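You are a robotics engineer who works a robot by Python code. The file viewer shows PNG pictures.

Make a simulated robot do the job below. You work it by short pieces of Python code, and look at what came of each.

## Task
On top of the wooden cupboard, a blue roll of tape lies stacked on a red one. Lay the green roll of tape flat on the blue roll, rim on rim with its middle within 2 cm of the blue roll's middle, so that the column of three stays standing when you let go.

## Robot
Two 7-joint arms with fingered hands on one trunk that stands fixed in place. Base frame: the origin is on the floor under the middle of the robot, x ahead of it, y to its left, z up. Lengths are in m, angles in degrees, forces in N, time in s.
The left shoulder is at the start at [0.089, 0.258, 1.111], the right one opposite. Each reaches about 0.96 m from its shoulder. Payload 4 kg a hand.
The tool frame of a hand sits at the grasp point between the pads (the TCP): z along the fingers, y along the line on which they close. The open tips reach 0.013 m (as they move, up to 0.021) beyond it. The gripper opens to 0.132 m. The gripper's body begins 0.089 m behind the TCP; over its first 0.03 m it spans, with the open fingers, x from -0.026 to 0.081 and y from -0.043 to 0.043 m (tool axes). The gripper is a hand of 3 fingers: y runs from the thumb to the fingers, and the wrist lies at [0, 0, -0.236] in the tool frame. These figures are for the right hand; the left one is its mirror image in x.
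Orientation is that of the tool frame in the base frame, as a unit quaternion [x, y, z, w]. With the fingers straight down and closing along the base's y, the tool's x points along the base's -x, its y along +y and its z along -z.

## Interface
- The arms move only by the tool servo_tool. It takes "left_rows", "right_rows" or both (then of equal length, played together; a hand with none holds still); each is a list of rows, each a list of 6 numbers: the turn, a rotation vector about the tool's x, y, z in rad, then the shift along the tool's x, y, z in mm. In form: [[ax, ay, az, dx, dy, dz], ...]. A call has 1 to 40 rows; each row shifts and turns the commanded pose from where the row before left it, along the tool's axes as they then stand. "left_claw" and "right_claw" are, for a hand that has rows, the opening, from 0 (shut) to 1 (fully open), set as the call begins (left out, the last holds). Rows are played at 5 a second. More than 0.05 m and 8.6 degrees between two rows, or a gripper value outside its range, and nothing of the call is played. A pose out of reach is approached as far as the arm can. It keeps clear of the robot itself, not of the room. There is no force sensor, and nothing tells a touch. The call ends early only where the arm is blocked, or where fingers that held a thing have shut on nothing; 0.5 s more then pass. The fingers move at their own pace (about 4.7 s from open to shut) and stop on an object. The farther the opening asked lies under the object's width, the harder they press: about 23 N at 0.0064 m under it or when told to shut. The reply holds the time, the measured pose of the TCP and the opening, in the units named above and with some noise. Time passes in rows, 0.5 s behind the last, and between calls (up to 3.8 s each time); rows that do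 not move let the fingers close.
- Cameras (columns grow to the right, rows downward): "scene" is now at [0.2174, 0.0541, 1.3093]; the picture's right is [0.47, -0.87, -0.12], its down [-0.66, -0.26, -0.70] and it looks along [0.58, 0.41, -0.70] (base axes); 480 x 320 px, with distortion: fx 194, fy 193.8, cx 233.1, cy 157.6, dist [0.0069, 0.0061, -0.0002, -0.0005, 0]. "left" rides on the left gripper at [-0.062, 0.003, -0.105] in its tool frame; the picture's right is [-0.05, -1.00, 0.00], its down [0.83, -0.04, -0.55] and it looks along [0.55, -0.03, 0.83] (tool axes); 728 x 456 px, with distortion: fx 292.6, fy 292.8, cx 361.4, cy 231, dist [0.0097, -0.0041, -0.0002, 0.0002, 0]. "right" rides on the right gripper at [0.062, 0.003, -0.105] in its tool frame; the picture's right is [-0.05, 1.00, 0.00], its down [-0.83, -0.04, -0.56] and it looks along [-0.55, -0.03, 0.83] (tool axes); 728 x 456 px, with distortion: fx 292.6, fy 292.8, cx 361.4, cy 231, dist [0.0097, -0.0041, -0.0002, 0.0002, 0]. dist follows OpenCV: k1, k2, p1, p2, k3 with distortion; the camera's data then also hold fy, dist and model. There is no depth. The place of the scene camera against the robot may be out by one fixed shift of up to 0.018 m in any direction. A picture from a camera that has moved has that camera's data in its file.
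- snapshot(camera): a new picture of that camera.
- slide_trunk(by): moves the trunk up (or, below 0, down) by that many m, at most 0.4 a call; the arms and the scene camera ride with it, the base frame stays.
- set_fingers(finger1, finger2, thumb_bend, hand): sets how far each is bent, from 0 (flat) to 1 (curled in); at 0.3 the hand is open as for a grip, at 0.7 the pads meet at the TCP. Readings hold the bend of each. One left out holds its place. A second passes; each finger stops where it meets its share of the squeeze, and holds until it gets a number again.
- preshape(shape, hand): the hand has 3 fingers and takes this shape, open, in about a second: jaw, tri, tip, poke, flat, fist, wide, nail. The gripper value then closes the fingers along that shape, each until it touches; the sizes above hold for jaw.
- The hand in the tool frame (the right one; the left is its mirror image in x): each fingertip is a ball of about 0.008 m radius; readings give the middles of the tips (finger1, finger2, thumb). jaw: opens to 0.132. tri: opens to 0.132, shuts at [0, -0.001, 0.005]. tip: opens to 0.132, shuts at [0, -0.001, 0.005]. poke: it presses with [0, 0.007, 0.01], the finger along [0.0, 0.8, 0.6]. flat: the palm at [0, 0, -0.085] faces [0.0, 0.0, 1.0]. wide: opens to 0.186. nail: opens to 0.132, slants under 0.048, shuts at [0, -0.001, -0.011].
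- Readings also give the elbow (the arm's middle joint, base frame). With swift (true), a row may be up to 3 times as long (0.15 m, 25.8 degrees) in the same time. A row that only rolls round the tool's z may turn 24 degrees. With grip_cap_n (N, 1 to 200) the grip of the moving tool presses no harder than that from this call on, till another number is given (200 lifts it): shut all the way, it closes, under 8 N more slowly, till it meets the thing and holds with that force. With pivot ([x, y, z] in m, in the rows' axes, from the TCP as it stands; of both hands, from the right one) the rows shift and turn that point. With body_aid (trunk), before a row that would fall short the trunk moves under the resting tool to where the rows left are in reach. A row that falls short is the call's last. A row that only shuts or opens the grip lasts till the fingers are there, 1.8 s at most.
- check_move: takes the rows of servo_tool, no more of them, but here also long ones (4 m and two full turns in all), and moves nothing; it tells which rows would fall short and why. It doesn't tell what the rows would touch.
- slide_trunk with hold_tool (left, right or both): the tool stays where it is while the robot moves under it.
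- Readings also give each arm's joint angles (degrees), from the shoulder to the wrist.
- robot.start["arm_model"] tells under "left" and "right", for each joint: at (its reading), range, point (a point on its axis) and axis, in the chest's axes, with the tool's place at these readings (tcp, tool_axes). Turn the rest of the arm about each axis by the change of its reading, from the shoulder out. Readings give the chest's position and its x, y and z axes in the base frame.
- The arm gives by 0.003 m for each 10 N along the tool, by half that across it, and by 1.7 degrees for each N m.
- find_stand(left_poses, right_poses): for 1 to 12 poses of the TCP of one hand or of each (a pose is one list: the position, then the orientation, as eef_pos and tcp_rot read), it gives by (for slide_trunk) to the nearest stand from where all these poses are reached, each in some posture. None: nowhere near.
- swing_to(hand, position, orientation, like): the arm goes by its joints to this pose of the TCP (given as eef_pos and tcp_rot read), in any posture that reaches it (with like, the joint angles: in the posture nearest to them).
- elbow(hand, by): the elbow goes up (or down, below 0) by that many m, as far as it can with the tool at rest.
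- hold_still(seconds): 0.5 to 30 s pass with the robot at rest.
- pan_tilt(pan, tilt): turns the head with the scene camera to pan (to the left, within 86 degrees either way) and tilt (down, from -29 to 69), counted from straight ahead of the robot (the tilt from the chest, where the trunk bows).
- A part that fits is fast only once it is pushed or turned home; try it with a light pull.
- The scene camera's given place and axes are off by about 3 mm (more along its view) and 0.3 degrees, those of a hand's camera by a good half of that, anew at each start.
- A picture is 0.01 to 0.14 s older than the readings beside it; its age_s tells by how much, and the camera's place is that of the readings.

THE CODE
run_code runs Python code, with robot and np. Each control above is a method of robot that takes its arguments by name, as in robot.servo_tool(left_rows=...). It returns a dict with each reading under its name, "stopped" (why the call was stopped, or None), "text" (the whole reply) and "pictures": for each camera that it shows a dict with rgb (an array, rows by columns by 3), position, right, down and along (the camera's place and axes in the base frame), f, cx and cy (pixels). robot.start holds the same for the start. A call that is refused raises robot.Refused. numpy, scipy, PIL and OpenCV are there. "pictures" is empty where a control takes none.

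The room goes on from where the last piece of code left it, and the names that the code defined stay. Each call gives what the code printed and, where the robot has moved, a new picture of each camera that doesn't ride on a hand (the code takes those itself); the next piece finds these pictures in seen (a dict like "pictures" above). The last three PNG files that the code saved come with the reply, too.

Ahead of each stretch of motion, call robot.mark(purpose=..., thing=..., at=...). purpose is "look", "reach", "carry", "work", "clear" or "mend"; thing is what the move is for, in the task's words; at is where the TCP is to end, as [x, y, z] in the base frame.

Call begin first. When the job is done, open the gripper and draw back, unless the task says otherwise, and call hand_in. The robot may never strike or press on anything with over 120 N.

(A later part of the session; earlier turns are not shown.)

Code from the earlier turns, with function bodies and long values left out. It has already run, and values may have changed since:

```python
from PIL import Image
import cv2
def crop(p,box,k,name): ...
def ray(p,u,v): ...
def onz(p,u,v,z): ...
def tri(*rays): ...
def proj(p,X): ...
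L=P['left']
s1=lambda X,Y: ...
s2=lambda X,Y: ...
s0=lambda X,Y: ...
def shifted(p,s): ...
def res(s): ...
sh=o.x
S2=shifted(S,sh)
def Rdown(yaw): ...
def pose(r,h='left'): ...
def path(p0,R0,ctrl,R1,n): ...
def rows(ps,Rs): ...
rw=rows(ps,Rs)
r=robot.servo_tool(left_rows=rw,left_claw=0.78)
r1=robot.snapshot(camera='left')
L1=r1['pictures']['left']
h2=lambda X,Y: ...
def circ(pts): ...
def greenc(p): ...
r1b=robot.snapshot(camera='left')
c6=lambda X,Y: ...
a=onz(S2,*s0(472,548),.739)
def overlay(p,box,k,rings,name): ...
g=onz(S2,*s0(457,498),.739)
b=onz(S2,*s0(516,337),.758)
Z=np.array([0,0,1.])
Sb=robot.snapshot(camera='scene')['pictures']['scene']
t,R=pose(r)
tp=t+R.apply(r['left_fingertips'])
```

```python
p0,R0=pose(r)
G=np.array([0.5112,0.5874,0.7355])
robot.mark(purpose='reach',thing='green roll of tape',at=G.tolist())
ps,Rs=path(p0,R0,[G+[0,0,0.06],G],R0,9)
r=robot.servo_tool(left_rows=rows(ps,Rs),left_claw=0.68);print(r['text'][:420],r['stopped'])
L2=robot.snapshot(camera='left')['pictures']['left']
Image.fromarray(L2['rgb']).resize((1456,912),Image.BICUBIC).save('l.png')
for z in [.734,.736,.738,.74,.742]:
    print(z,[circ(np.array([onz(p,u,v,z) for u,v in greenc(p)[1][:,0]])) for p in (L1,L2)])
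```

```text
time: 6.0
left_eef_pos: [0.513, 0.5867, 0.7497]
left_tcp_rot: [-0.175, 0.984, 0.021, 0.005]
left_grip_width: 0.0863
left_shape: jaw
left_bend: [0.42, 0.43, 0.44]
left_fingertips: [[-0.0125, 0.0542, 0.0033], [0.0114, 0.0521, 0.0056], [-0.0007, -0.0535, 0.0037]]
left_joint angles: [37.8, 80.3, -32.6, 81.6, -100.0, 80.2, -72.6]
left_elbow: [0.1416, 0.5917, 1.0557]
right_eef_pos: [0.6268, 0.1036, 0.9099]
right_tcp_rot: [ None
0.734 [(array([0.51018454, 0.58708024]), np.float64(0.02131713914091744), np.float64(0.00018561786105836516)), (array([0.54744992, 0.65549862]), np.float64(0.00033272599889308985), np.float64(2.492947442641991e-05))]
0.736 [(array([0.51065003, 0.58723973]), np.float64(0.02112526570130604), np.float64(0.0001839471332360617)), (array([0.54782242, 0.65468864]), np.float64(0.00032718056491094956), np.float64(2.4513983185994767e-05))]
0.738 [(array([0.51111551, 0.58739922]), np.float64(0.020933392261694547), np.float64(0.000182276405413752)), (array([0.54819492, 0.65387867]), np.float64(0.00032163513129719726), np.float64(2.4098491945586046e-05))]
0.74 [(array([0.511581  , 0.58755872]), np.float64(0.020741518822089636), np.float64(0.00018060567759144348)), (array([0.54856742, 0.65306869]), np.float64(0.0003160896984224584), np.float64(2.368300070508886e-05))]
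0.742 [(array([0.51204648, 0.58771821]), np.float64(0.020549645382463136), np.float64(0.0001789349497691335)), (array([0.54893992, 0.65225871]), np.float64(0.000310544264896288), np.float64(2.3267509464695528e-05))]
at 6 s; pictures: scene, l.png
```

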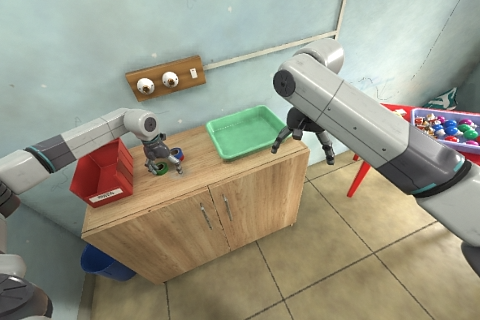

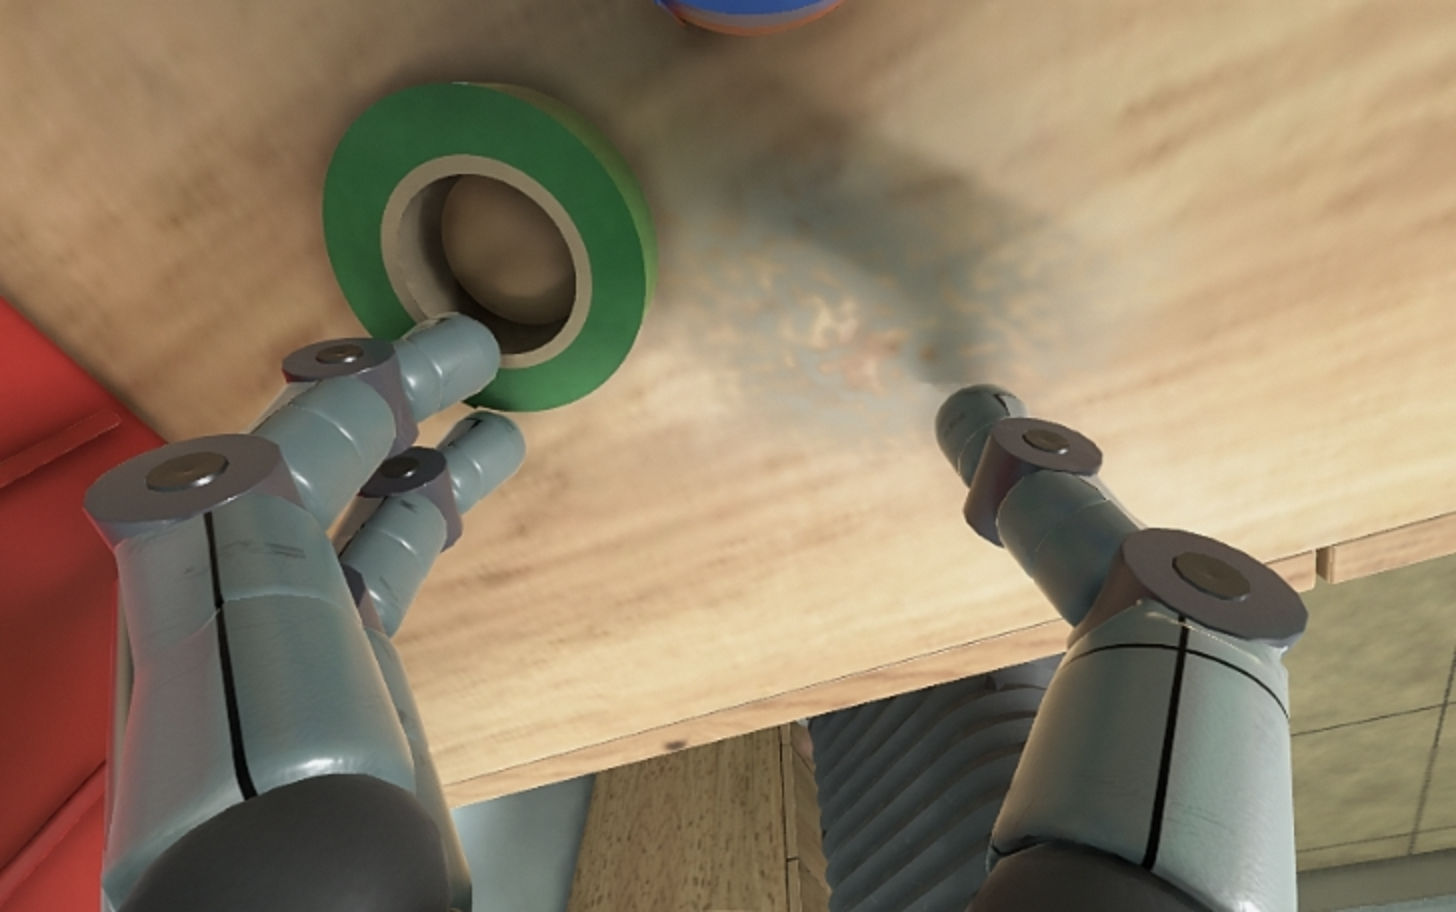

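```python
print(r['text'])
print(np.round(rows(ps,Rs),3))
print({k:v for k,v in L2.items() if k!='rgb'})
L2b=robot.snapshot(camera='left')['pictures']['left']
print({k:v for k,v in L2b.items() if k!='rgb'})
Sc=robot.snapshot(camera='scene')['pictures']['scene'];crop(Sc,(110,110,250,220),8,'s.png');print(Sc['position'])
Image.fromarray(Sc['rgb']).resize((1440,960),Image.BICUBIC).save('s3.png')
Image.fromarray(L2b['rgb']).resize((1456,912),Image.BICUBIC).save('l.png')
print('knot',tri(ray(L2,*h2(675,745)),ray(L1,*h2(686,551))))
print('gap',tri(ray(L2,*h2(1323,549)),ray(L1,*h2(1122,358))))
print('red spot',tri(ray(L2,*h2(860,365)),ray(L1,*h2(822,212))))
print('green',onz(L2,*h2(487,262),.738))
```

```text
time: 6.0
left_eef_pos: [0.513, 0.5867, 0.7497]
left_tcp_rot: [-0.175, 0.984, 0.021, 0.005]
left_grip_width: 0.0863
left_shape: jaw
left_bend: [0.42, 0.43, 0.44]
left_fingertips: [[-0.0125, 0.0542, 0.0033], [0.0114, 0.0521, 0.0056], [-0.0007, -0.0535, 0.0037]]
left_joint angles: [37.8, 80.3, -32.6, 81.6, -100.0, 80.2, -72.6]
left_elbow: [0.1416, 0.5917, 1.0557]
right_eef_pos: [0.6268, 0.1036, 0.9099]
right_tcp_rot: [0.001, 1.0, -0.001, 0.0]
right_grip_width: 0.1319
right_shape: jaw
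right_bend: [0.3, 0.3, 0.3]
right_fingertips: [[0.0125, 0.0738, 0.0044], [-0.0124, 0.074, 0.0052], [-0.0002, -0.0751, 0.0049]]
right_joint angles: [87.9, -5.6, -63.8, 72.7, 65.1, -110.4, -19.9]
right_elbow: [0.4154, -0.1978, 1.034]
left joints allow a turn about the tool's z of: [90.0, -240.0]
trunk travel left (down, up): [-0.154, 0.308]
chest position: [0.0531, -0.0016, 1.1199]
chest axes: [[0.9704, -0.0001, -0.2415], [0.0001, 1.0, 0.0003], [0.2415, -0.0004, 0.9704]]
head pan, tilt: [29.3, 32.5]
[[ 0.0000e+00  0.0000e+00  0.0000e+00 -4.6100e-01  1.4000e-01  3.4680e+00]
 [ 0.0000e+00  0.0000e+00  0.0000e+00 -1.2370e+00  3.7500e-01  9.9970e+00]
 [ 0.0000e+00  0.0000e+00  0.0000e+00 -1.6410e+00  4.9600e-01  1.5348e+01]
 [ 0.0000e+00  0.0000e+00  0.0000e+00 -1.6020e+00  4.8000e-01  1.8870e+01]
 [ 0.0000e+00  0.0000e+00  0.0000e+00 -1.2200e+00  3.6100e-01  2.0120e+01]
 [ 0.0000e+00  0.0000e+00  0.0000e+00 -7.0400e-01  2.0200e-01  1.8930e+01]
 [ 0.0000e+00  0.0000e+00  0.0000e+00 -2.6700e-01  6.9000e-02  1.5441e+01]
 [ 0.0000e+00  0.0000e+00  0.0000e+00 -2.9000e-02  0.0000e+00  1.0080e+01]
 [ 0.0000e+00  0.0000e+00  0.0000e+00  1.6000e-02 -8.0000e-03  3.5010e+00]]
{'position': array([0.5698, 0.6069, 0.854 ]), 'right': array([ 0.3932, -0.9187, -0.0368]), 'down': array([-0.7659, -0.3494,  0.5399]), 'along': array([-0.5088, -0.1841, -0.841 ]), 'f': 292.6, 'cx': 361.4, 'cy': 231.0, 'fy': 292.8, 'dist': array([ 0.0097, -0.0041, -0.0002,  0.0002,  0.    ]), 'model': 'radial', 'age_s': 0.076}
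{'position': array([0.5698, 0.6069, 0.854 ]), 'right': array([ 0.3932, -0.9187, -0.0368]), 'down': array([-0.7659, -0.3494,  0.5399]), 'along': array([-0.5088, -0.1841, -0.841 ]), 'f': 292.6, 'cx': 361.4, 'cy': 231.0, 'fy': 292.8, 'dist': array([ 0.0097, -0.0041, -0.0002,  0.0002,  0.    ]), 'model': 'radial', 'age_s': 0.076}
[0.2153 0.0507 1.3101]
knot (array([0.3549786 , 0.54104594, 0.71729677]), [np.float64(0.000752733750641053), np.float64(0.0007527337506412992)])
gap (array([0.53294042, 0.40514118, 0.71643807]), [np.float64(0.0011759602798334223), np.float64(0.0011759602798333468)])
red spot (array([0.53587942, 0.56124885, 0.73667615]), [np.float64(0.003934144419512848), np.float64(0.0039341444195129345)])
green [0.52329247 0.64206138 0.738     ]
at 6 s; pictures: s.png, s3.png, l.png
```

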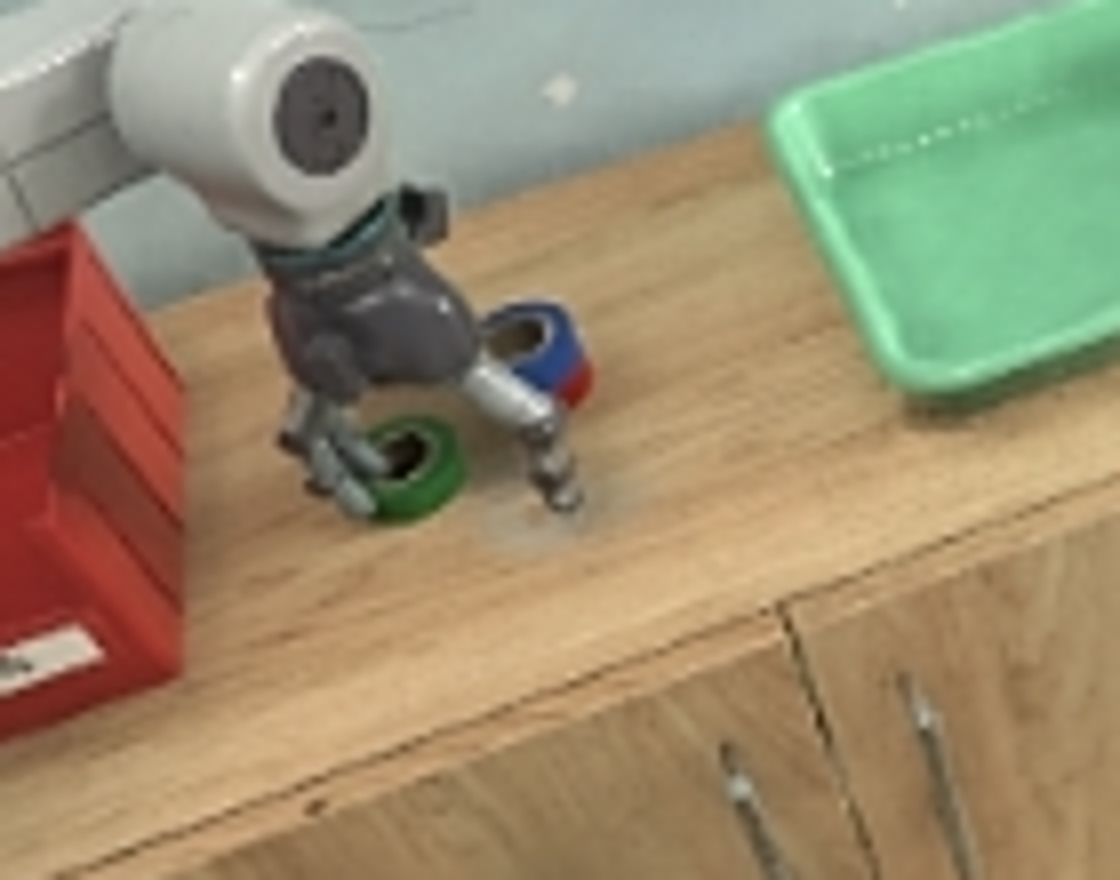

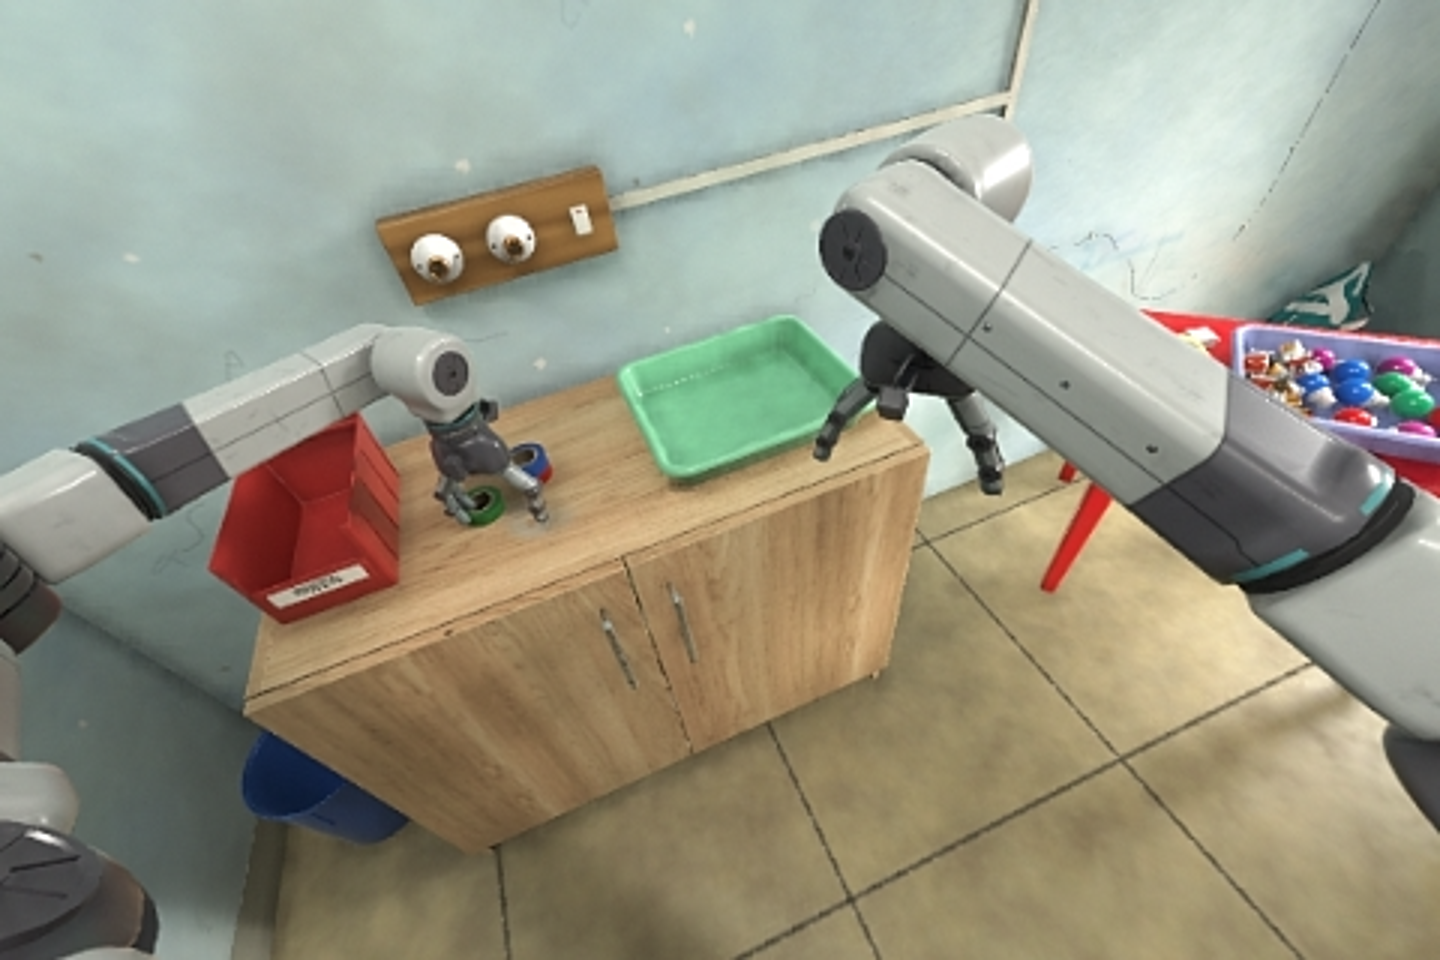

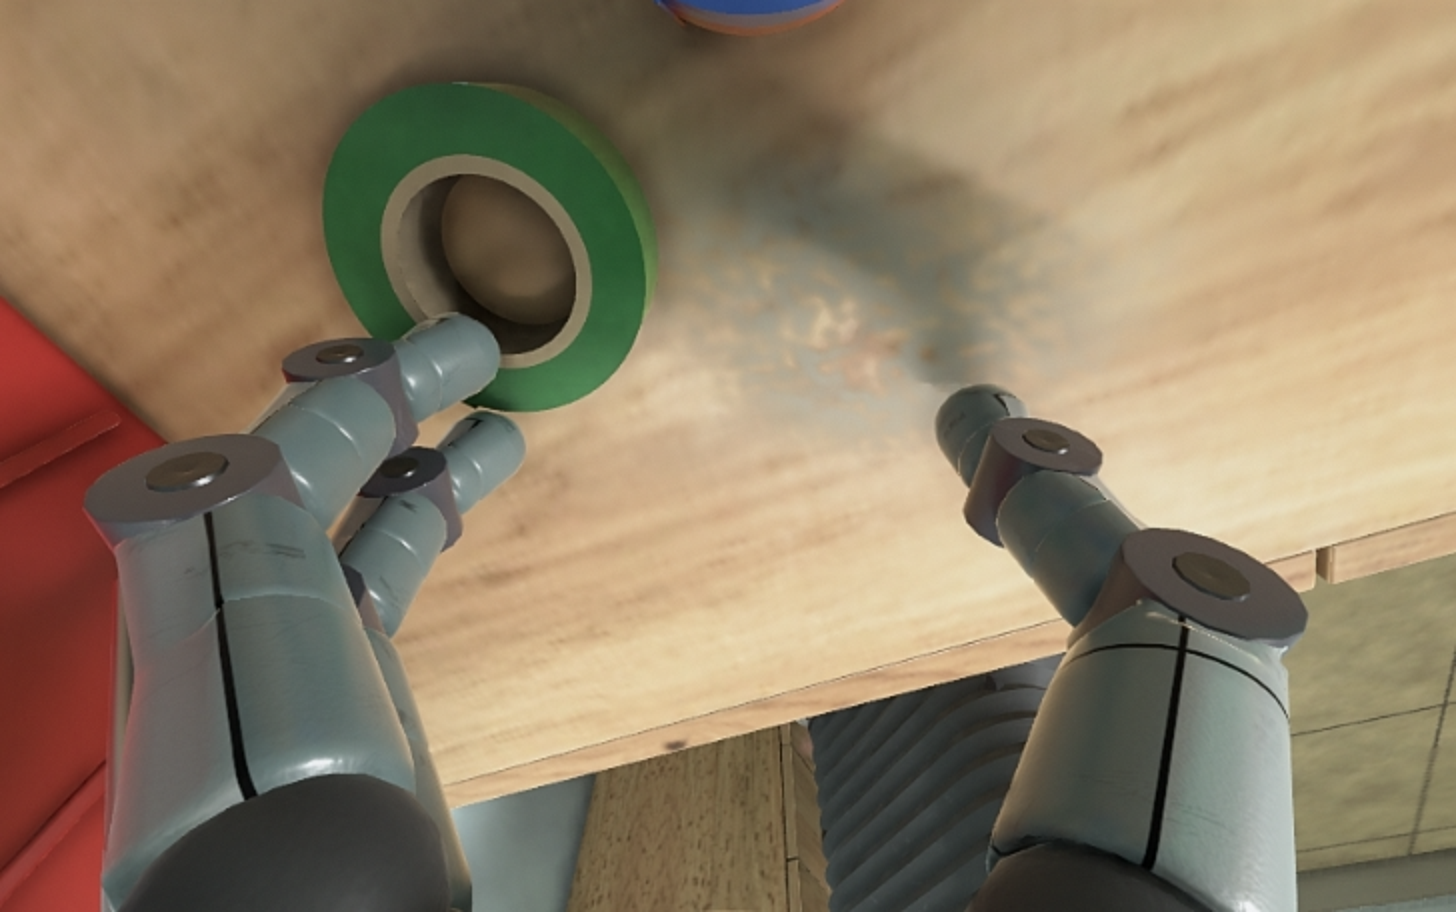

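```python
G2=np.array([0.523,0.642,0.7355])
robot.mark(purpose='mend',thing='green roll of tape',at=[0.523,0.642,0.785])
ps,Rs=path(G,R0,[G+[0,0,0.035],G+[0,0,0.06],G2+[0,0,0.058],G2+[0,0,0.05]],R0,9)
print(np.round(ps,4))
r=robot.servo_tool(left_rows=rows(ps,Rs));print(r['text'][:420],r['stopped'])
L3=robot.snapshot(camera='left')['pictures']['left']
Image.fromarray(L3['rgb']).resize((1456,912),Image.BICUBIC).save('l.png')
```

```text
[[0.5112 0.5874 0.7355]
 [0.5112 0.5874 0.7384]
 [0.5112 0.5875 0.7467]
 [0.5115 0.5887 0.7594]
 [0.5126 0.5938 0.774 ]
 [0.5151 0.6056 0.785 ]
 [0.5183 0.6201 0.7896]
 [0.521  0.6325 0.7898]
 [0.5226 0.6403 0.7877]
 [0.523  0.642  0.7855]]
time: 8.1
left_eef_pos: [0.5244, 0.6409, 0.7876]
left_tcp_rot: [-0.173, 0.985, -0.001, 0.0]
left_grip_width: 0.0904
left_shape: jaw
left_bend: [0.43, 0.43, 0.43]
left_fingertips: [[-0.0117, 0.0525, 0.0066], [0.0114, 0.0521, 0.0056], [-0.0007, -0.0535, 0.0037]]
left_joint angles: [42.2, 80.0, -30.0, 72.1, -98.0, 85.8, -82.9]
left_elbow: [0.147, 0.5904, 1.059]
right_eef_pos: [0.6279, 0.1046, 0.9107]
right_tcp_rot: [0.0 None
at 8 s; pictures: scene, l.png
```

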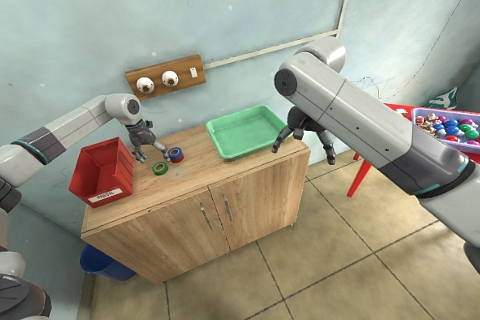

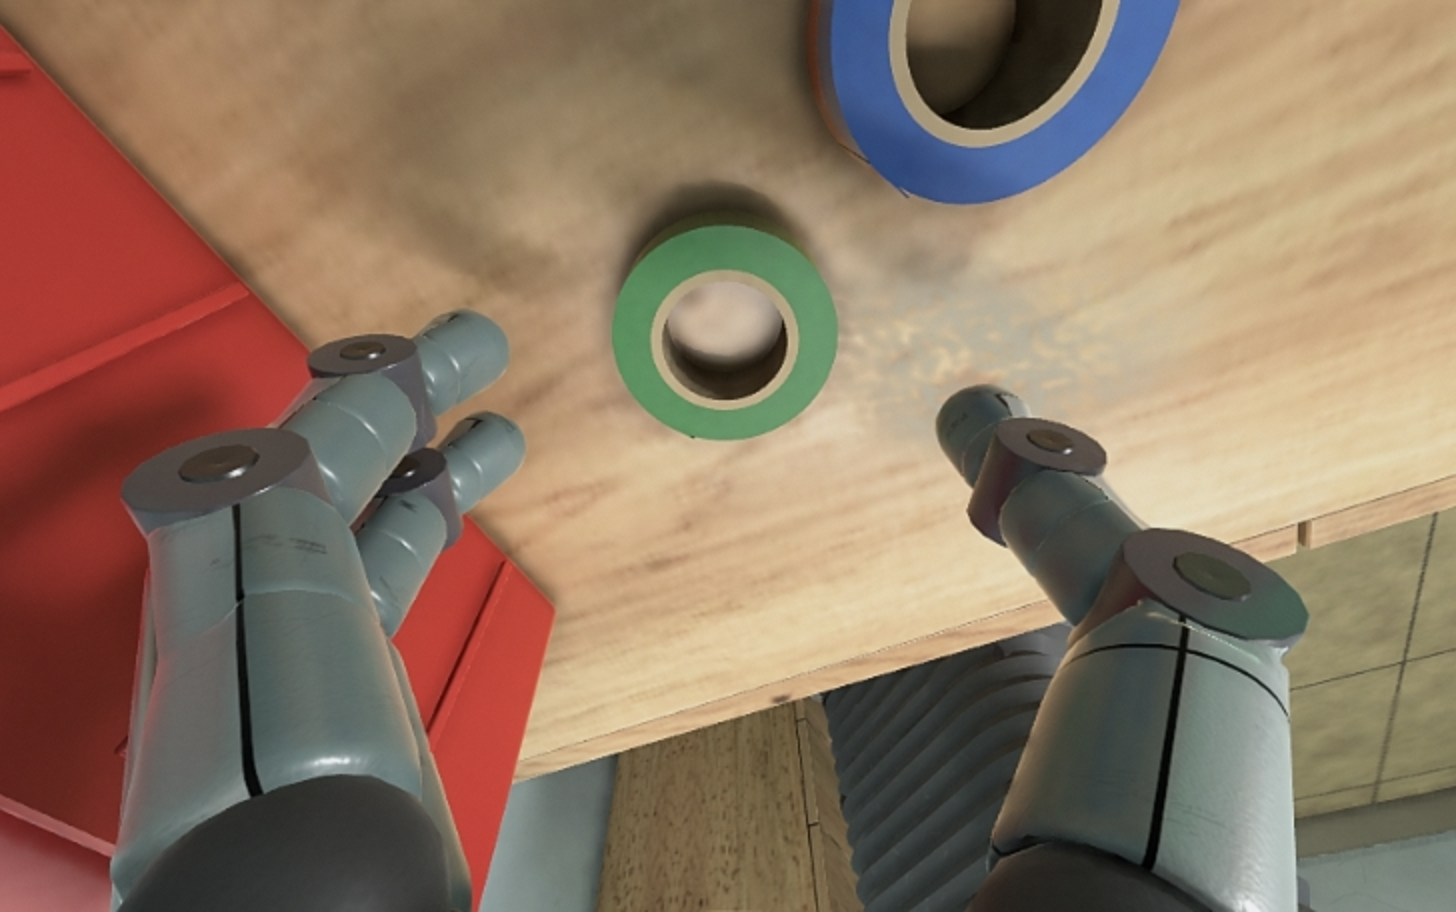

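```python
def ringpts(p,c0,z,which):
    # edge between the pale core and the coloured tape, along radial lines
    im=p['rgb'].astype(np.float32)
    ch=(im[...,1]-im[...,0]) if which=='g' else (im[...,2]-im[...,0])
    out=[]
    rr=np.linspace(0.012,0.028,81)
    for a in np.radians(np.arange(0,360,5)):
        X=np.c_[c0[0]+rr*np.cos(a),c0[1]+rr*np.sin(a),z+0*rr]
        uv=proj(p,X).astype(np.float32)
        if uv.min()<2 or uv[:,0].max()>725 or uv[:,1].max()>453:continue
        v=cv2.remap(ch,uv[:,0][None],uv[:,1][None],cv2.INTER_LINEAR)[0]
        hi=v.max()
        if hi<25:continue
        i=np.argmax(v>(hi-15)/2)
        if i>0:out.append(uv[i])
    return np.array(out)
g3=ringpts(L3,G2,.739,'g');g2=ringpts(L2,G2,.739,'g');g1=ringpts(L1,G,.739,'g');b3=ringpts(L3,[.604,.621],.758,'b')
def fit(p,uv,z):
    X=np.array([onz(p,u,v,z) for u,v in uv])
    for _ in range(4):
        c,rad,s=circ(X);k=abs(np.linalg.norm(X[:,:2]-c,axis=1)-rad)<max(2*s,2e-4);X=X[k]
    return np.round(np.r_[c,rad,s],5)
for z in [.736,.738,.74,.742]:print(z,fit(L1,g1,z),fit(L2,g2,z),fit(L3,g3,z))
for z in [.755,.757,.759,.761]:print(z,fit(L3,b3,z))
print('knot',tri(ray(L,227,80),ray(L3,*h2(780,698))),tri(ray(L1,*h2(686,551)),ray(L3,*h2(780,698))))
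print('box corner',tri(ray(L,96,46),ray(L3,*h2(556,608))))
```

```text
0.736 [5.1067e-01 5.8729e-01 2.0850e-02 5.0000e-05] [5.2061e-01 6.4208e-01 2.0940e-02 7.0000e-05] [5.2085e-01 6.4048e-01 2.1020e-02 6.0000e-05]
0.738 [5.1113e-01 5.8745e-01 2.0670e-02 5.0000e-05] [5.2145e-01 6.4148e-01 2.0590e-02 7.0000e-05] [5.2161e-01 6.4081e-01 2.0750e-02 6.0000e-05]
0.74 [5.1160e-01 5.8761e-01 2.0480e-02 5.0000e-05] [5.2228e-01 6.4089e-01 2.0230e-02 7.0000e-05] [5.2236e-01 6.4113e-01 2.0480e-02 6.0000e-05]
0.742 [5.1207e-01 5.8777e-01 2.0290e-02 5.0000e-05] [5.2312e-01 6.4029e-01 1.9880e-02 7.0000e-05] [5.2312e-01 6.4145e-01 2.0210e-02 6.0000e-05]
0.755 [6.0714e-01 6.2079e-01 2.1180e-02 6.0000e-05]
0.757 [6.0673e-01 6.2145e-01 2.0870e-02 6.0000e-05]
0.759 [6.0633e-01 6.2211e-01 2.0560e-02 6.0000e-05]
0.761 [6.0593e-01 6.2276e-01 2.0250e-02 6.0000e-05]
knot (array([0.35499187, 0.53977598, 0.71592494]), [np.float64(0.0009686857321675227), np.float64(0.0009686857321676273)]) (array([0.35361441, 0.5399123 , 0.71560209]), [np.float64(9.614006914710704e-05), np.float64(9.614006914711877e-05)])
box corner (array([0.3780669 , 0.65697806, 0.71861264]), [np.float64(0.0009651348201497803), np.float64(0.0009651348201499857)])
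at 8 s; pictures: none, as the robot has not moved
```

```python
p0,R0=pose(r)
G2=np.array([0.522,0.641,0.736])
robot.mark(purpose='reach',thing='green roll of tape',at=G2.tolist())
ps,Rs=path(p0,R0,[G2+[0,0,0.025],G2],R0,6)
r=robot.servo_tool(left_rows=rows(ps,Rs));print(r['text'][:380],r['stopped'])
L4=robot.snapshot(camera='left')['pictures']['left']
f4=fit(L4,ringpts(L4,G2,.739,'g'),.739);print(f4)
t,R=pose(r)
if np.linalg.norm(f4[:2]-t[:2])<0.004 and abs(t[2]-G2[2])<0.0025 and abs(f4[2]-.0206)<.001:
    r=robot.servo_tool(left_rows=[[0]*6],left_claw=0.0,grip_cap_n=12);print(r['text'][:380],r['stopped'])
    L4b=robot.snapshot(camera='left')['pictures']['left']
    print(fit(L4b,ringpts(L4b,G2,.739,'g'),.739))
    Image.fromarray(L4b['rgb']).resize((1456,912),Image.BICUBIC).save('l.png')
else:
    Image.fromarray(L4['rgb']).resize((1456,912),Image.BICUBIC).save('l.png')
```

```text
time: 9.7
left_eef_pos: [0.5202, 0.6406, 0.7351]
left_tcp_rot: [-0.173, 0.985, 0.0, 0.0]
left_grip_width: 0.0904
left_shape: jaw
left_bend: [0.43, 0.43, 0.43]
left_fingertips: [[-0.0117, 0.0525, 0.0066], [0.0114, 0.0521, 0.0056], [-0.0007, -0.0535, 0.0037]]
left_joint angles: [39.1, 77.5, -31.7, 69.9, -98.8, 80.4, -83.4]
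left_elbow: [0.1534, 0.5876, 1.0406]
right_eef_pos: [0.62 None
[5.2053e-01 6.4092e-01 2.0650e-02 6.0000e-05]
time: 12.1
left_eef_pos: [0.5203, 0.6405, 0.7351]
left_tcp_rot: [-0.173, 0.985, 0.0, 0.0]
left_grip_width: 0.054
left_shape: jaw
left_bend: [0.54, 0.54, 0.53]
left_fingertips: [[-0.0119, 0.0346, 0.0052], [0.0123, 0.0339, 0.0047], [0.0005, -0.037, 0.0037]]
left_joint angles: [39.1, 77.5, -31.7, 69.9, -98.8, 80.4, -83.4]
left_elbow: [0.1534, 0.5876, 1.0406]
right_eef_pos: [0.6278 None
[5.2067e-01 6.4031e-01 2.0720e-02 7.0000e-05]
at 12 s; pictures: scene, l.png
```

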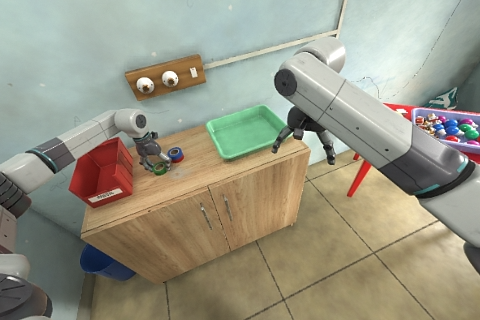

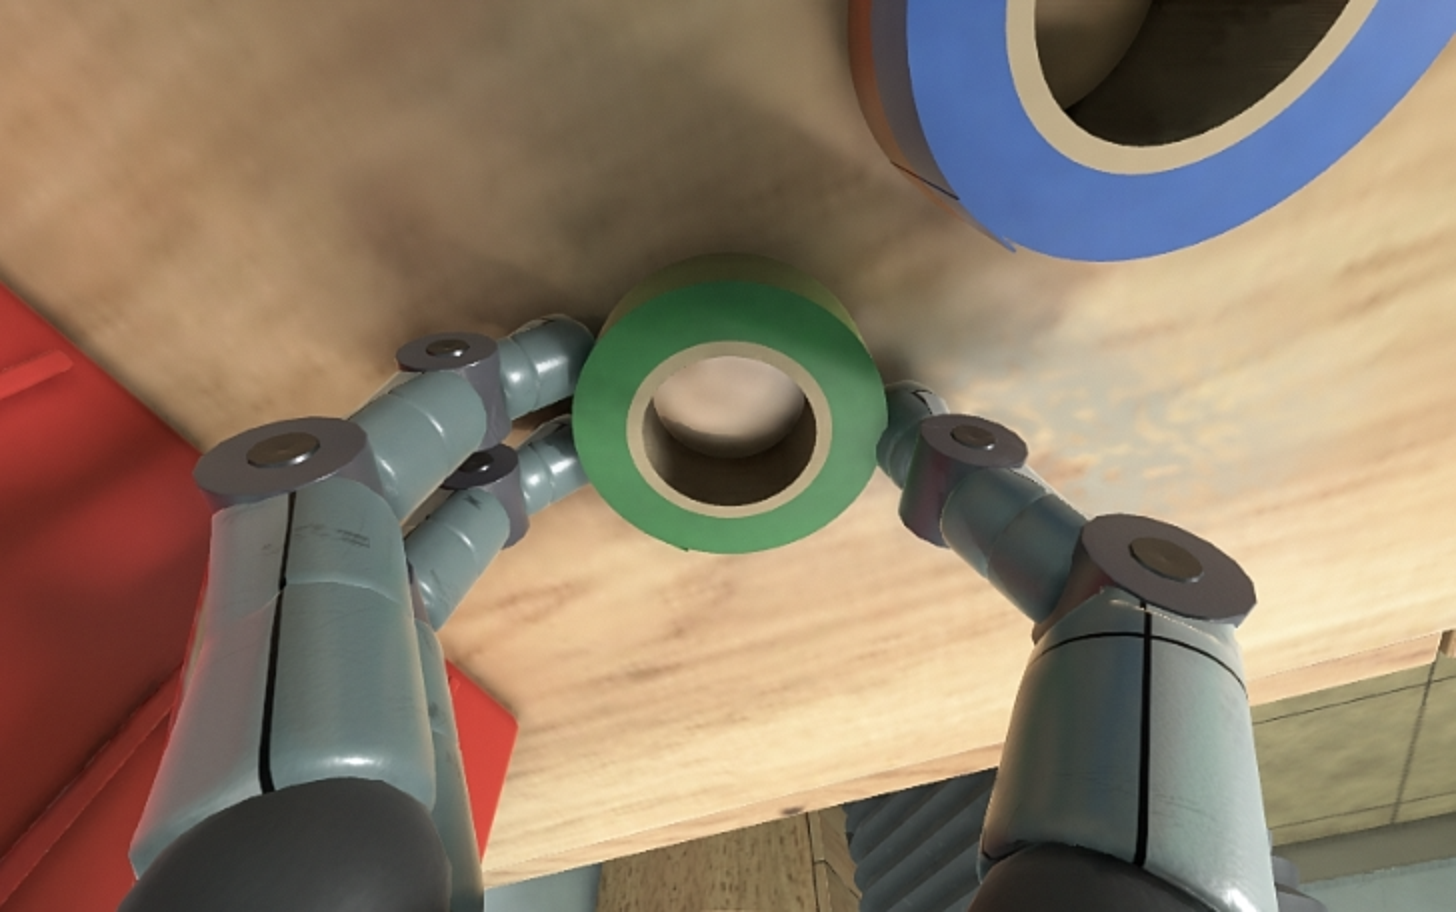

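```python
b4=ringpts(L4b,[.605,.622],.7585,'b')
for z in [.757,.7585,.76]:print(z,fit(L4b,b4,z))
fb=fit(L4b,b4,.7585);fg=fit(L4b,ringpts(L4b,G2,.739,'g'),.739)
p0,R0=pose(r);pg=p0.copy()
T=p0+np.r_[fb[:2]-fg[:2],0.039]
print(T)
assert np.linalg.norm(T[:2]-[.606,.622])<.005
robot.mark(purpose='carry',thing='green roll of tape',at=T.tolist())
ps,Rs=path(p0,R0,[p0+[0,0,0.05],p0+[0,0,0.085],T+[0,0,0.04],T+[0,0,0.014]],R0,12)
print(np.round(ps-p0,4))
r=robot.servo_tool(left_rows=rows(ps,Rs));print(r['text'][:380],r['stopped'])
L5=robot.snapshot(camera='left')['pictures']['left']
Image.fromarray(L5['rgb']).resize((1456,912),Image.BICUBIC).save('l.png')
Sd=robot.snapshot(camera='scene')['pictures']['scene'];crop(Sd,(140,115,220,185),12,'s.png')
```

```text
0.757 [6.0613e-01 6.2106e-01 2.1200e-02 6.0000e-05]
0.7585 [6.0560e-01 6.2185e-01 2.0820e-02 6.0000e-05]
0.76 [6.0507e-01 6.2265e-01 2.0430e-02 6.0000e-05]
[0.60523 0.62204 0.7741 ]
[[ 0.      0.      0.    ]
 [ 0.     -0.      0.0025]
 [ 0.     -0.      0.0098]
 [ 0.0005 -0.0001  0.0214]
 [ 0.0025 -0.0005  0.0364]
 [ 0.0089 -0.0019  0.0526]
 [ 0.0224 -0.0049  0.0654]
 [ 0.0399 -0.0087  0.0712]
 [ 0.0571 -0.0124  0.0713]
 [ 0.0714 -0.0155  0.0677]
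 [ 0.081  -0.0176  0.0616]
 [ 0.0846 -0.0184  0.0555]
 [ 0.0849 -0.0185  0.053 ]]
time: 14.8
left_eef_pos: [0.6055, 0.6219, 0.7866]
left_tcp_rot: [-0.173, 0.985, 0.0, 0.0]
left_grip_width: 0.0537
left_shape: jaw
left_bend: [0.54, 0.54, 0.53]
left_fingertips: [[-0.0119, 0.0346, 0.0052], [0.0123, 0.0339, 0.0047], [0.0005, -0.037, 0.0037]]
left_joint angles: [61.4, 62.9, -33.4, 57.0, -114.6, 93.8, -86.1]
left_elbow: [0.2306, 0.5541, 1.0156]
right_eef_pos: [0.62 None
at 15 s; pictures: scene, l.png, s.png
```

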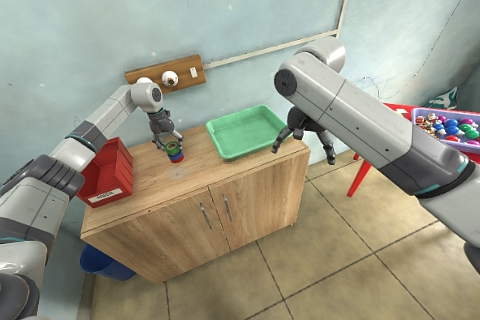

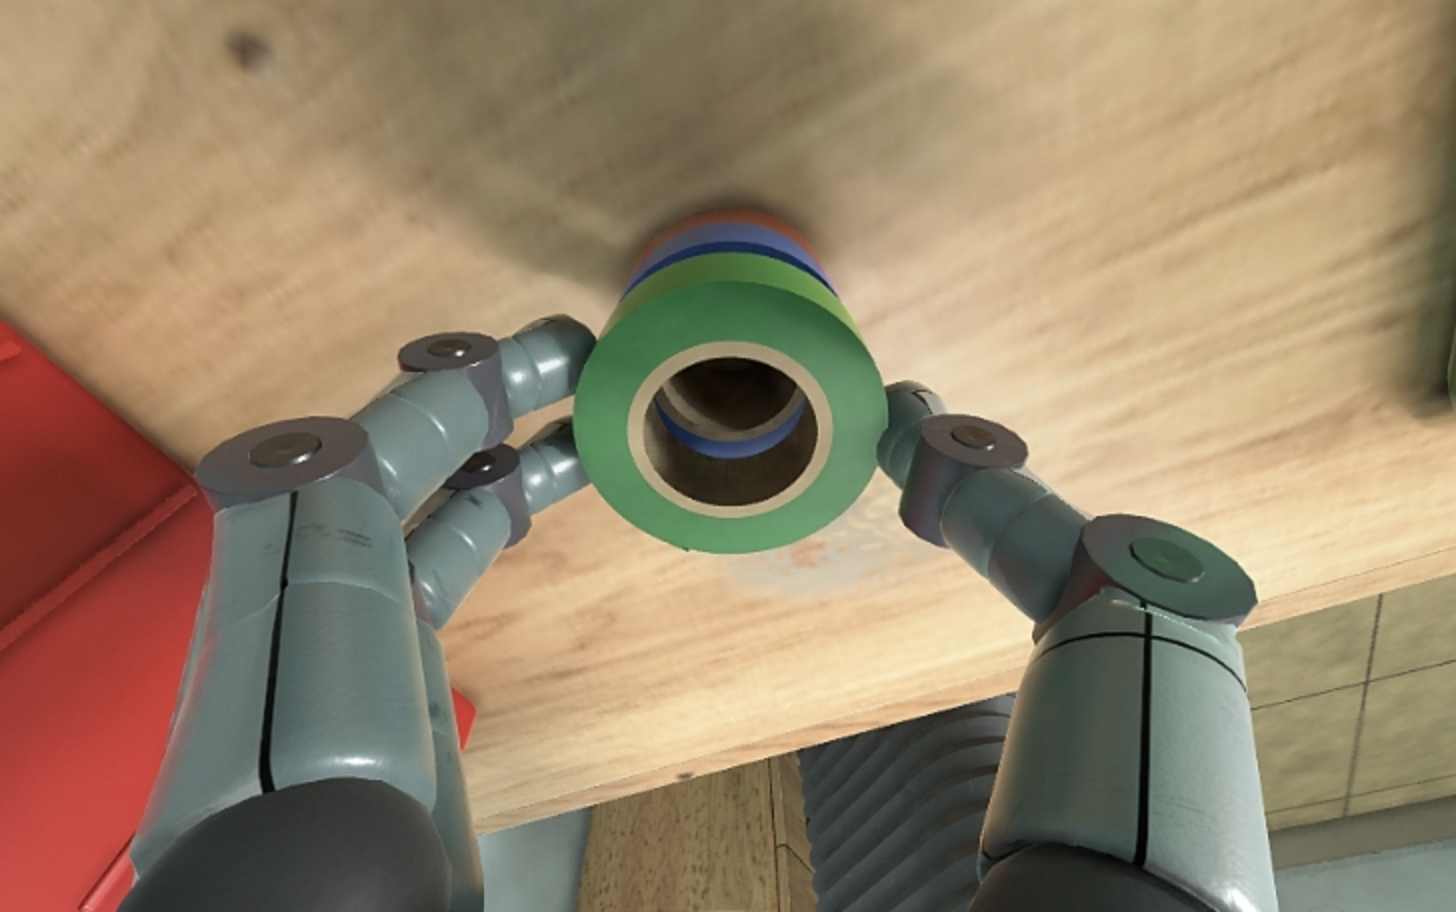

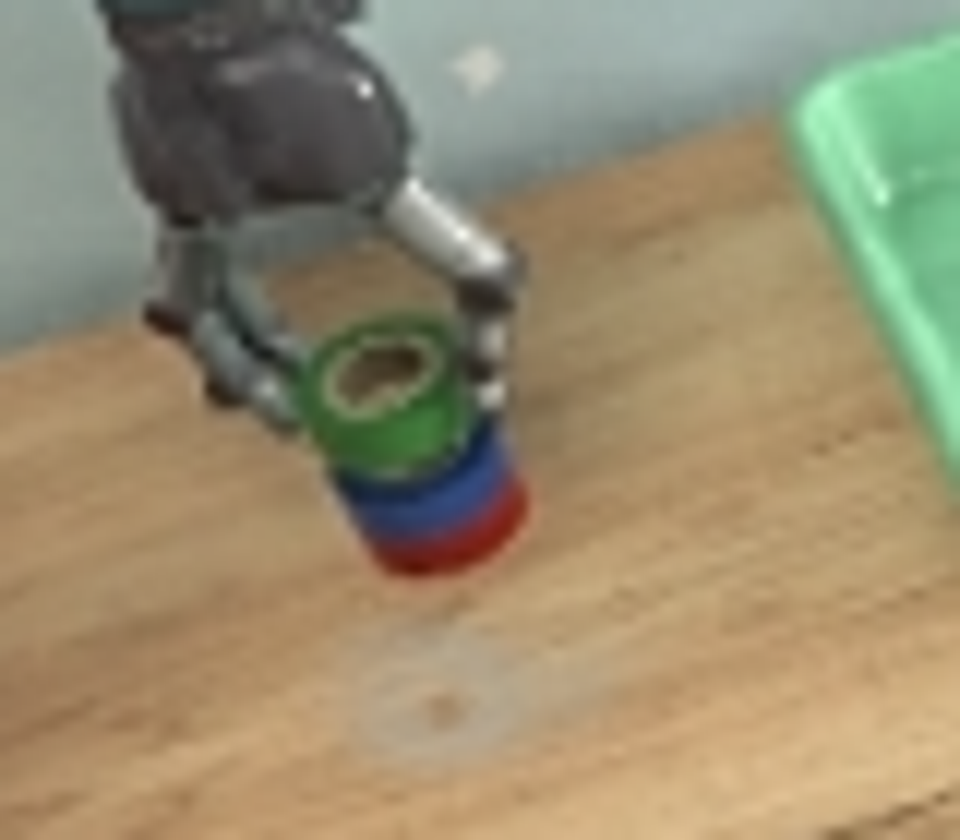

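```python
p0,R0=pose(r)
ps,Rs=path(p0,R0,[np.r_[p0[:2],0.7734]],R0,4)
r=robot.servo_tool(left_rows=rows(ps,Rs));print(r['text'][:380],r['stopped'])
L6=robot.snapshot(camera='left')['pictures']['left']
crop(L6,(260,80,480,300),4,'l.png')
Se=robot.snapshot(camera='scene')['pictures']['scene'];crop(Se,(140,115,220,185),12,'s.png')
print(fit(L6,ringpts(L6,T,.778,'g'),.778))
```

```text
time: 15.9
left_eef_pos: [0.6055, 0.6233, 0.773]
left_tcp_rot: [-0.173, 0.985, 0.0, -0.001]
left_grip_width: 0.0537
left_shape: jaw
left_bend: [0.54, 0.54, 0.53]
left_fingertips: [[-0.0119, 0.0346, 0.0052], [0.0123, 0.0339, 0.0047], [0.0005, -0.037, 0.0037]]
left_joint angles: [60.7, 62.3, -33.7, 56.0, -114.6, 92.4, -86.4]
left_elbow: [0.2335, 0.552, 1.0081]
right_eef_pos: [0.6 None
[6.0718e-01 6.2232e-01 2.0560e-02 8.0000e-05]
at 16 s; pictures: scene, l.png, s.png
```

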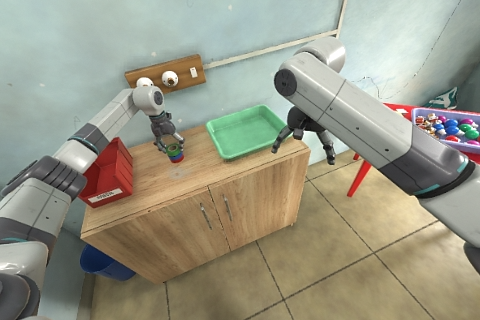

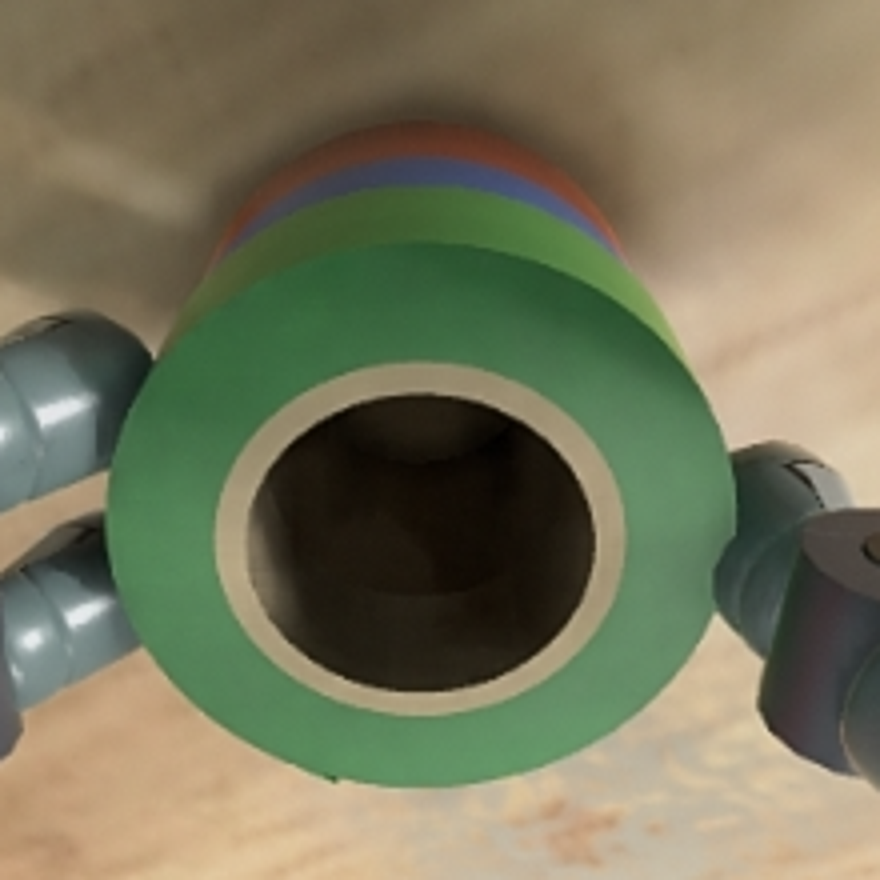

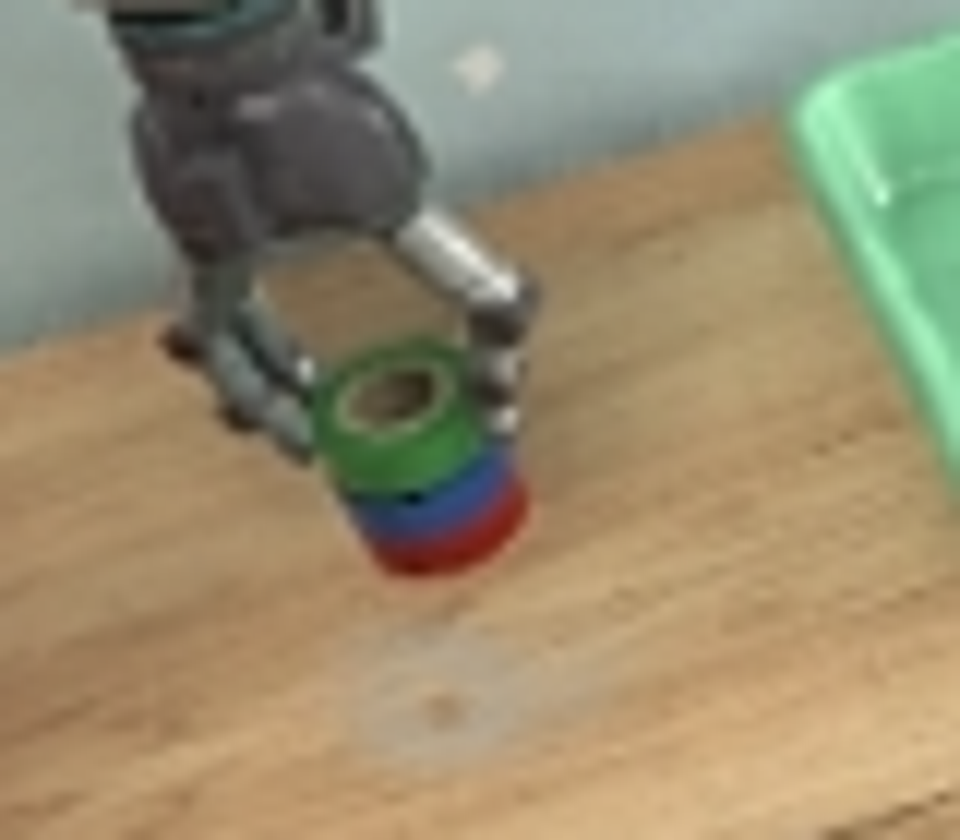

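```python
p0,R0=pose(r)
E=np.array([0.55,0.585,0.90])
ps,Rs=path(p0,R0,[p0+[0,0,0.06],p0+[0,0,0.10],E],R0,9)
print(robot.check_move(left_rows=rows(ps,Rs))['text'])
robot.mark(purpose='clear',thing='green roll of tape',at=E.tolist())
r=robot.servo_tool(left_rows=[[0]*6],left_claw=0.72);print(r['text'][:330],r['stopped'])
assert r['left_grip_width']>0.078
L7=robot.snapshot(camera='left')['pictures']['left']
crop(L7,(220,60,520,320),3,'l7.png')
print(fit(L7,ringpts(L7,T,.777,'g'),.777))
r=robot.servo_tool(left_rows=rows(ps,Rs),left_claw=1.0);print(r['text'][:330],r['stopped'])
L8=robot.snapshot(camera='left')['pictures']['left']
Image.fromarray(L8['rgb']).save('l.png')
Sf=robot.snapshot(camera='scene')['pictures']['scene'];crop(Sf,(140,115,220,185),12,'s.png')
```

```text
every row is in reach
left fingertips at the last pose, as now bent (base frame): [[0.55, 0.621, 0.895], [0.528, 0.612, 0.895], [0.563, 0.55, 0.896]]
time: 17.7
left_eef_pos: [0.6057, 0.6235, 0.7735]
left_tcp_rot: [-0.173, 0.985, 0.0, 0.0]
left_grip_width: 0.0926
left_shape: jaw
left_bend: [0.41, 0.42, 0.42]
left_fingertips: [[-0.0121, 0.0557, 0.0056], [0.012, 0.0545, 0.0057], [-0.0006, -0.0571, 0.0034]]
left_joint angles: [60.7, 62.3, -33.7, 56.0, -114.6, 92.4, -86.4]
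left_e None
[6.0769e-01 6.2252e-01 2.0480e-02 6.0000e-05]
time: 19.9
left_eef_pos: [0.5502, 0.5849, 0.8999]
left_tcp_rot: [-0.174, 0.985, 0.001, 0.001]
left_grip_width: 0.1319
left_shape: jaw
left_bend: [0.3, 0.3, 0.3]
left_fingertips: [[-0.0117, 0.0734, 0.0047], [0.0122, 0.0738, 0.0044], [-0.0006, -0.075, 0.0039]]
left_joint angles: [59.7, 75.7, -30.2, 77.6, -103.8, 103.4, -75.2]
left None
at 20 s; pictures: scene, l7.png, l.png, s.png
```

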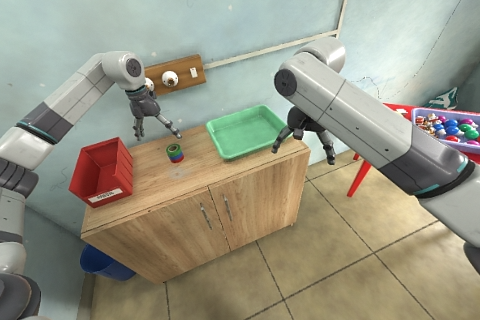

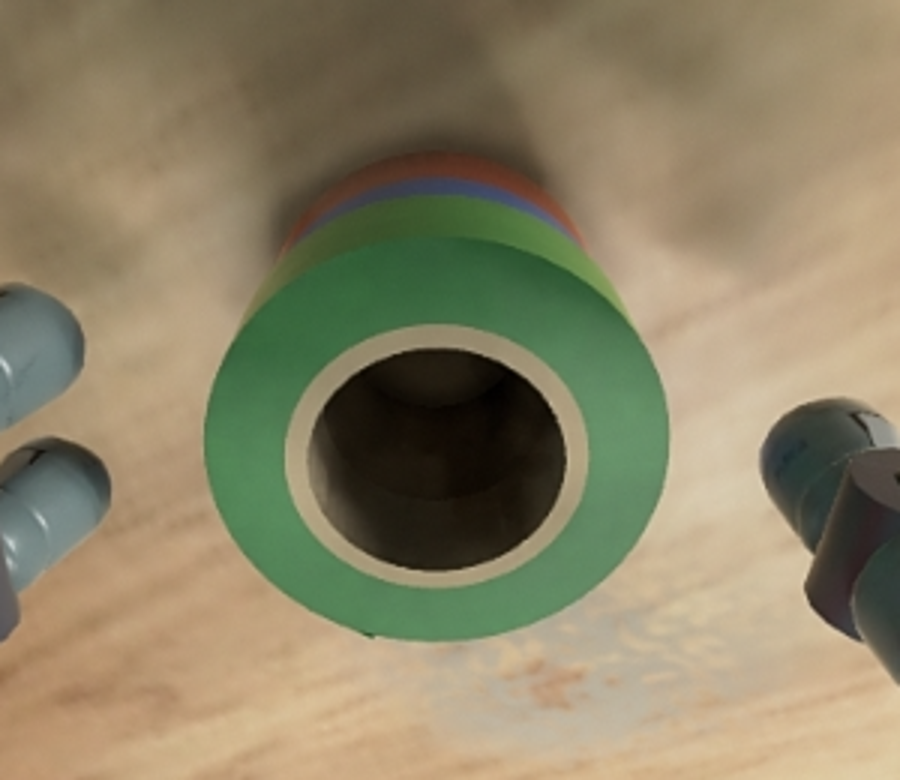

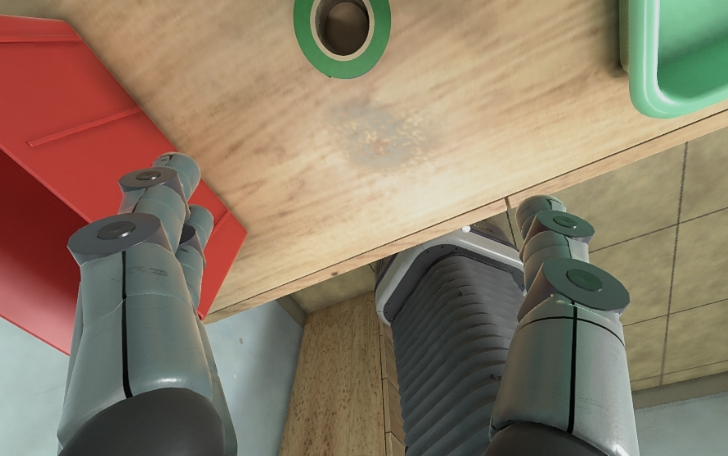

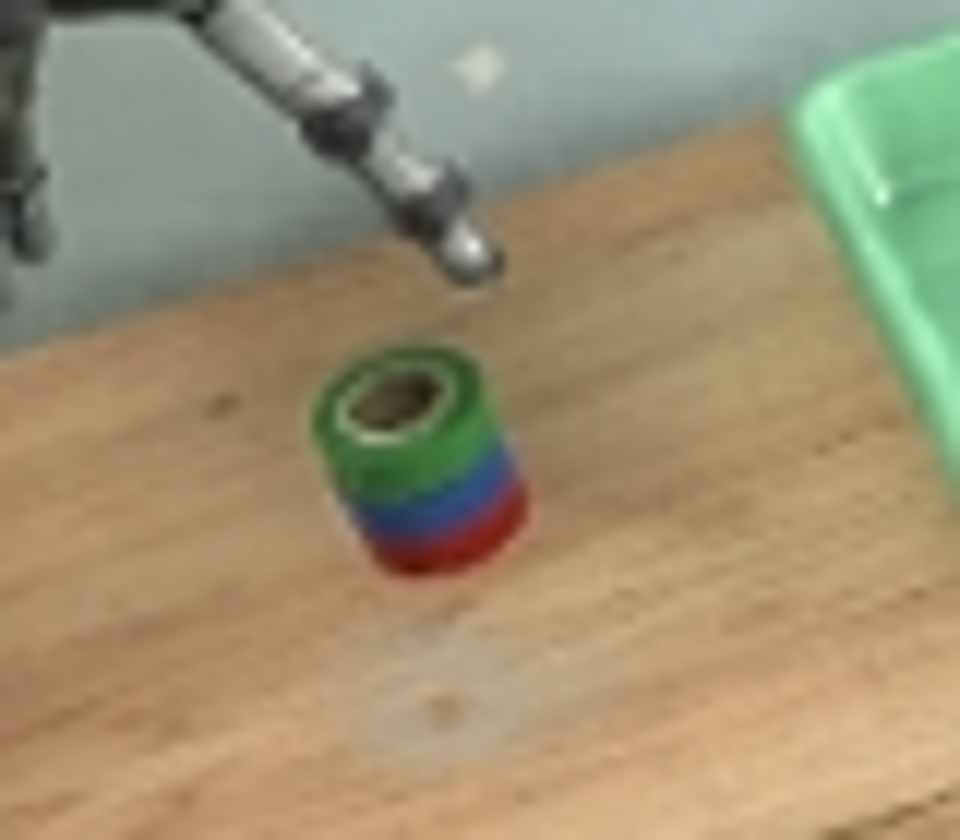

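Request:
hand_in()

```text
Handed in.
```

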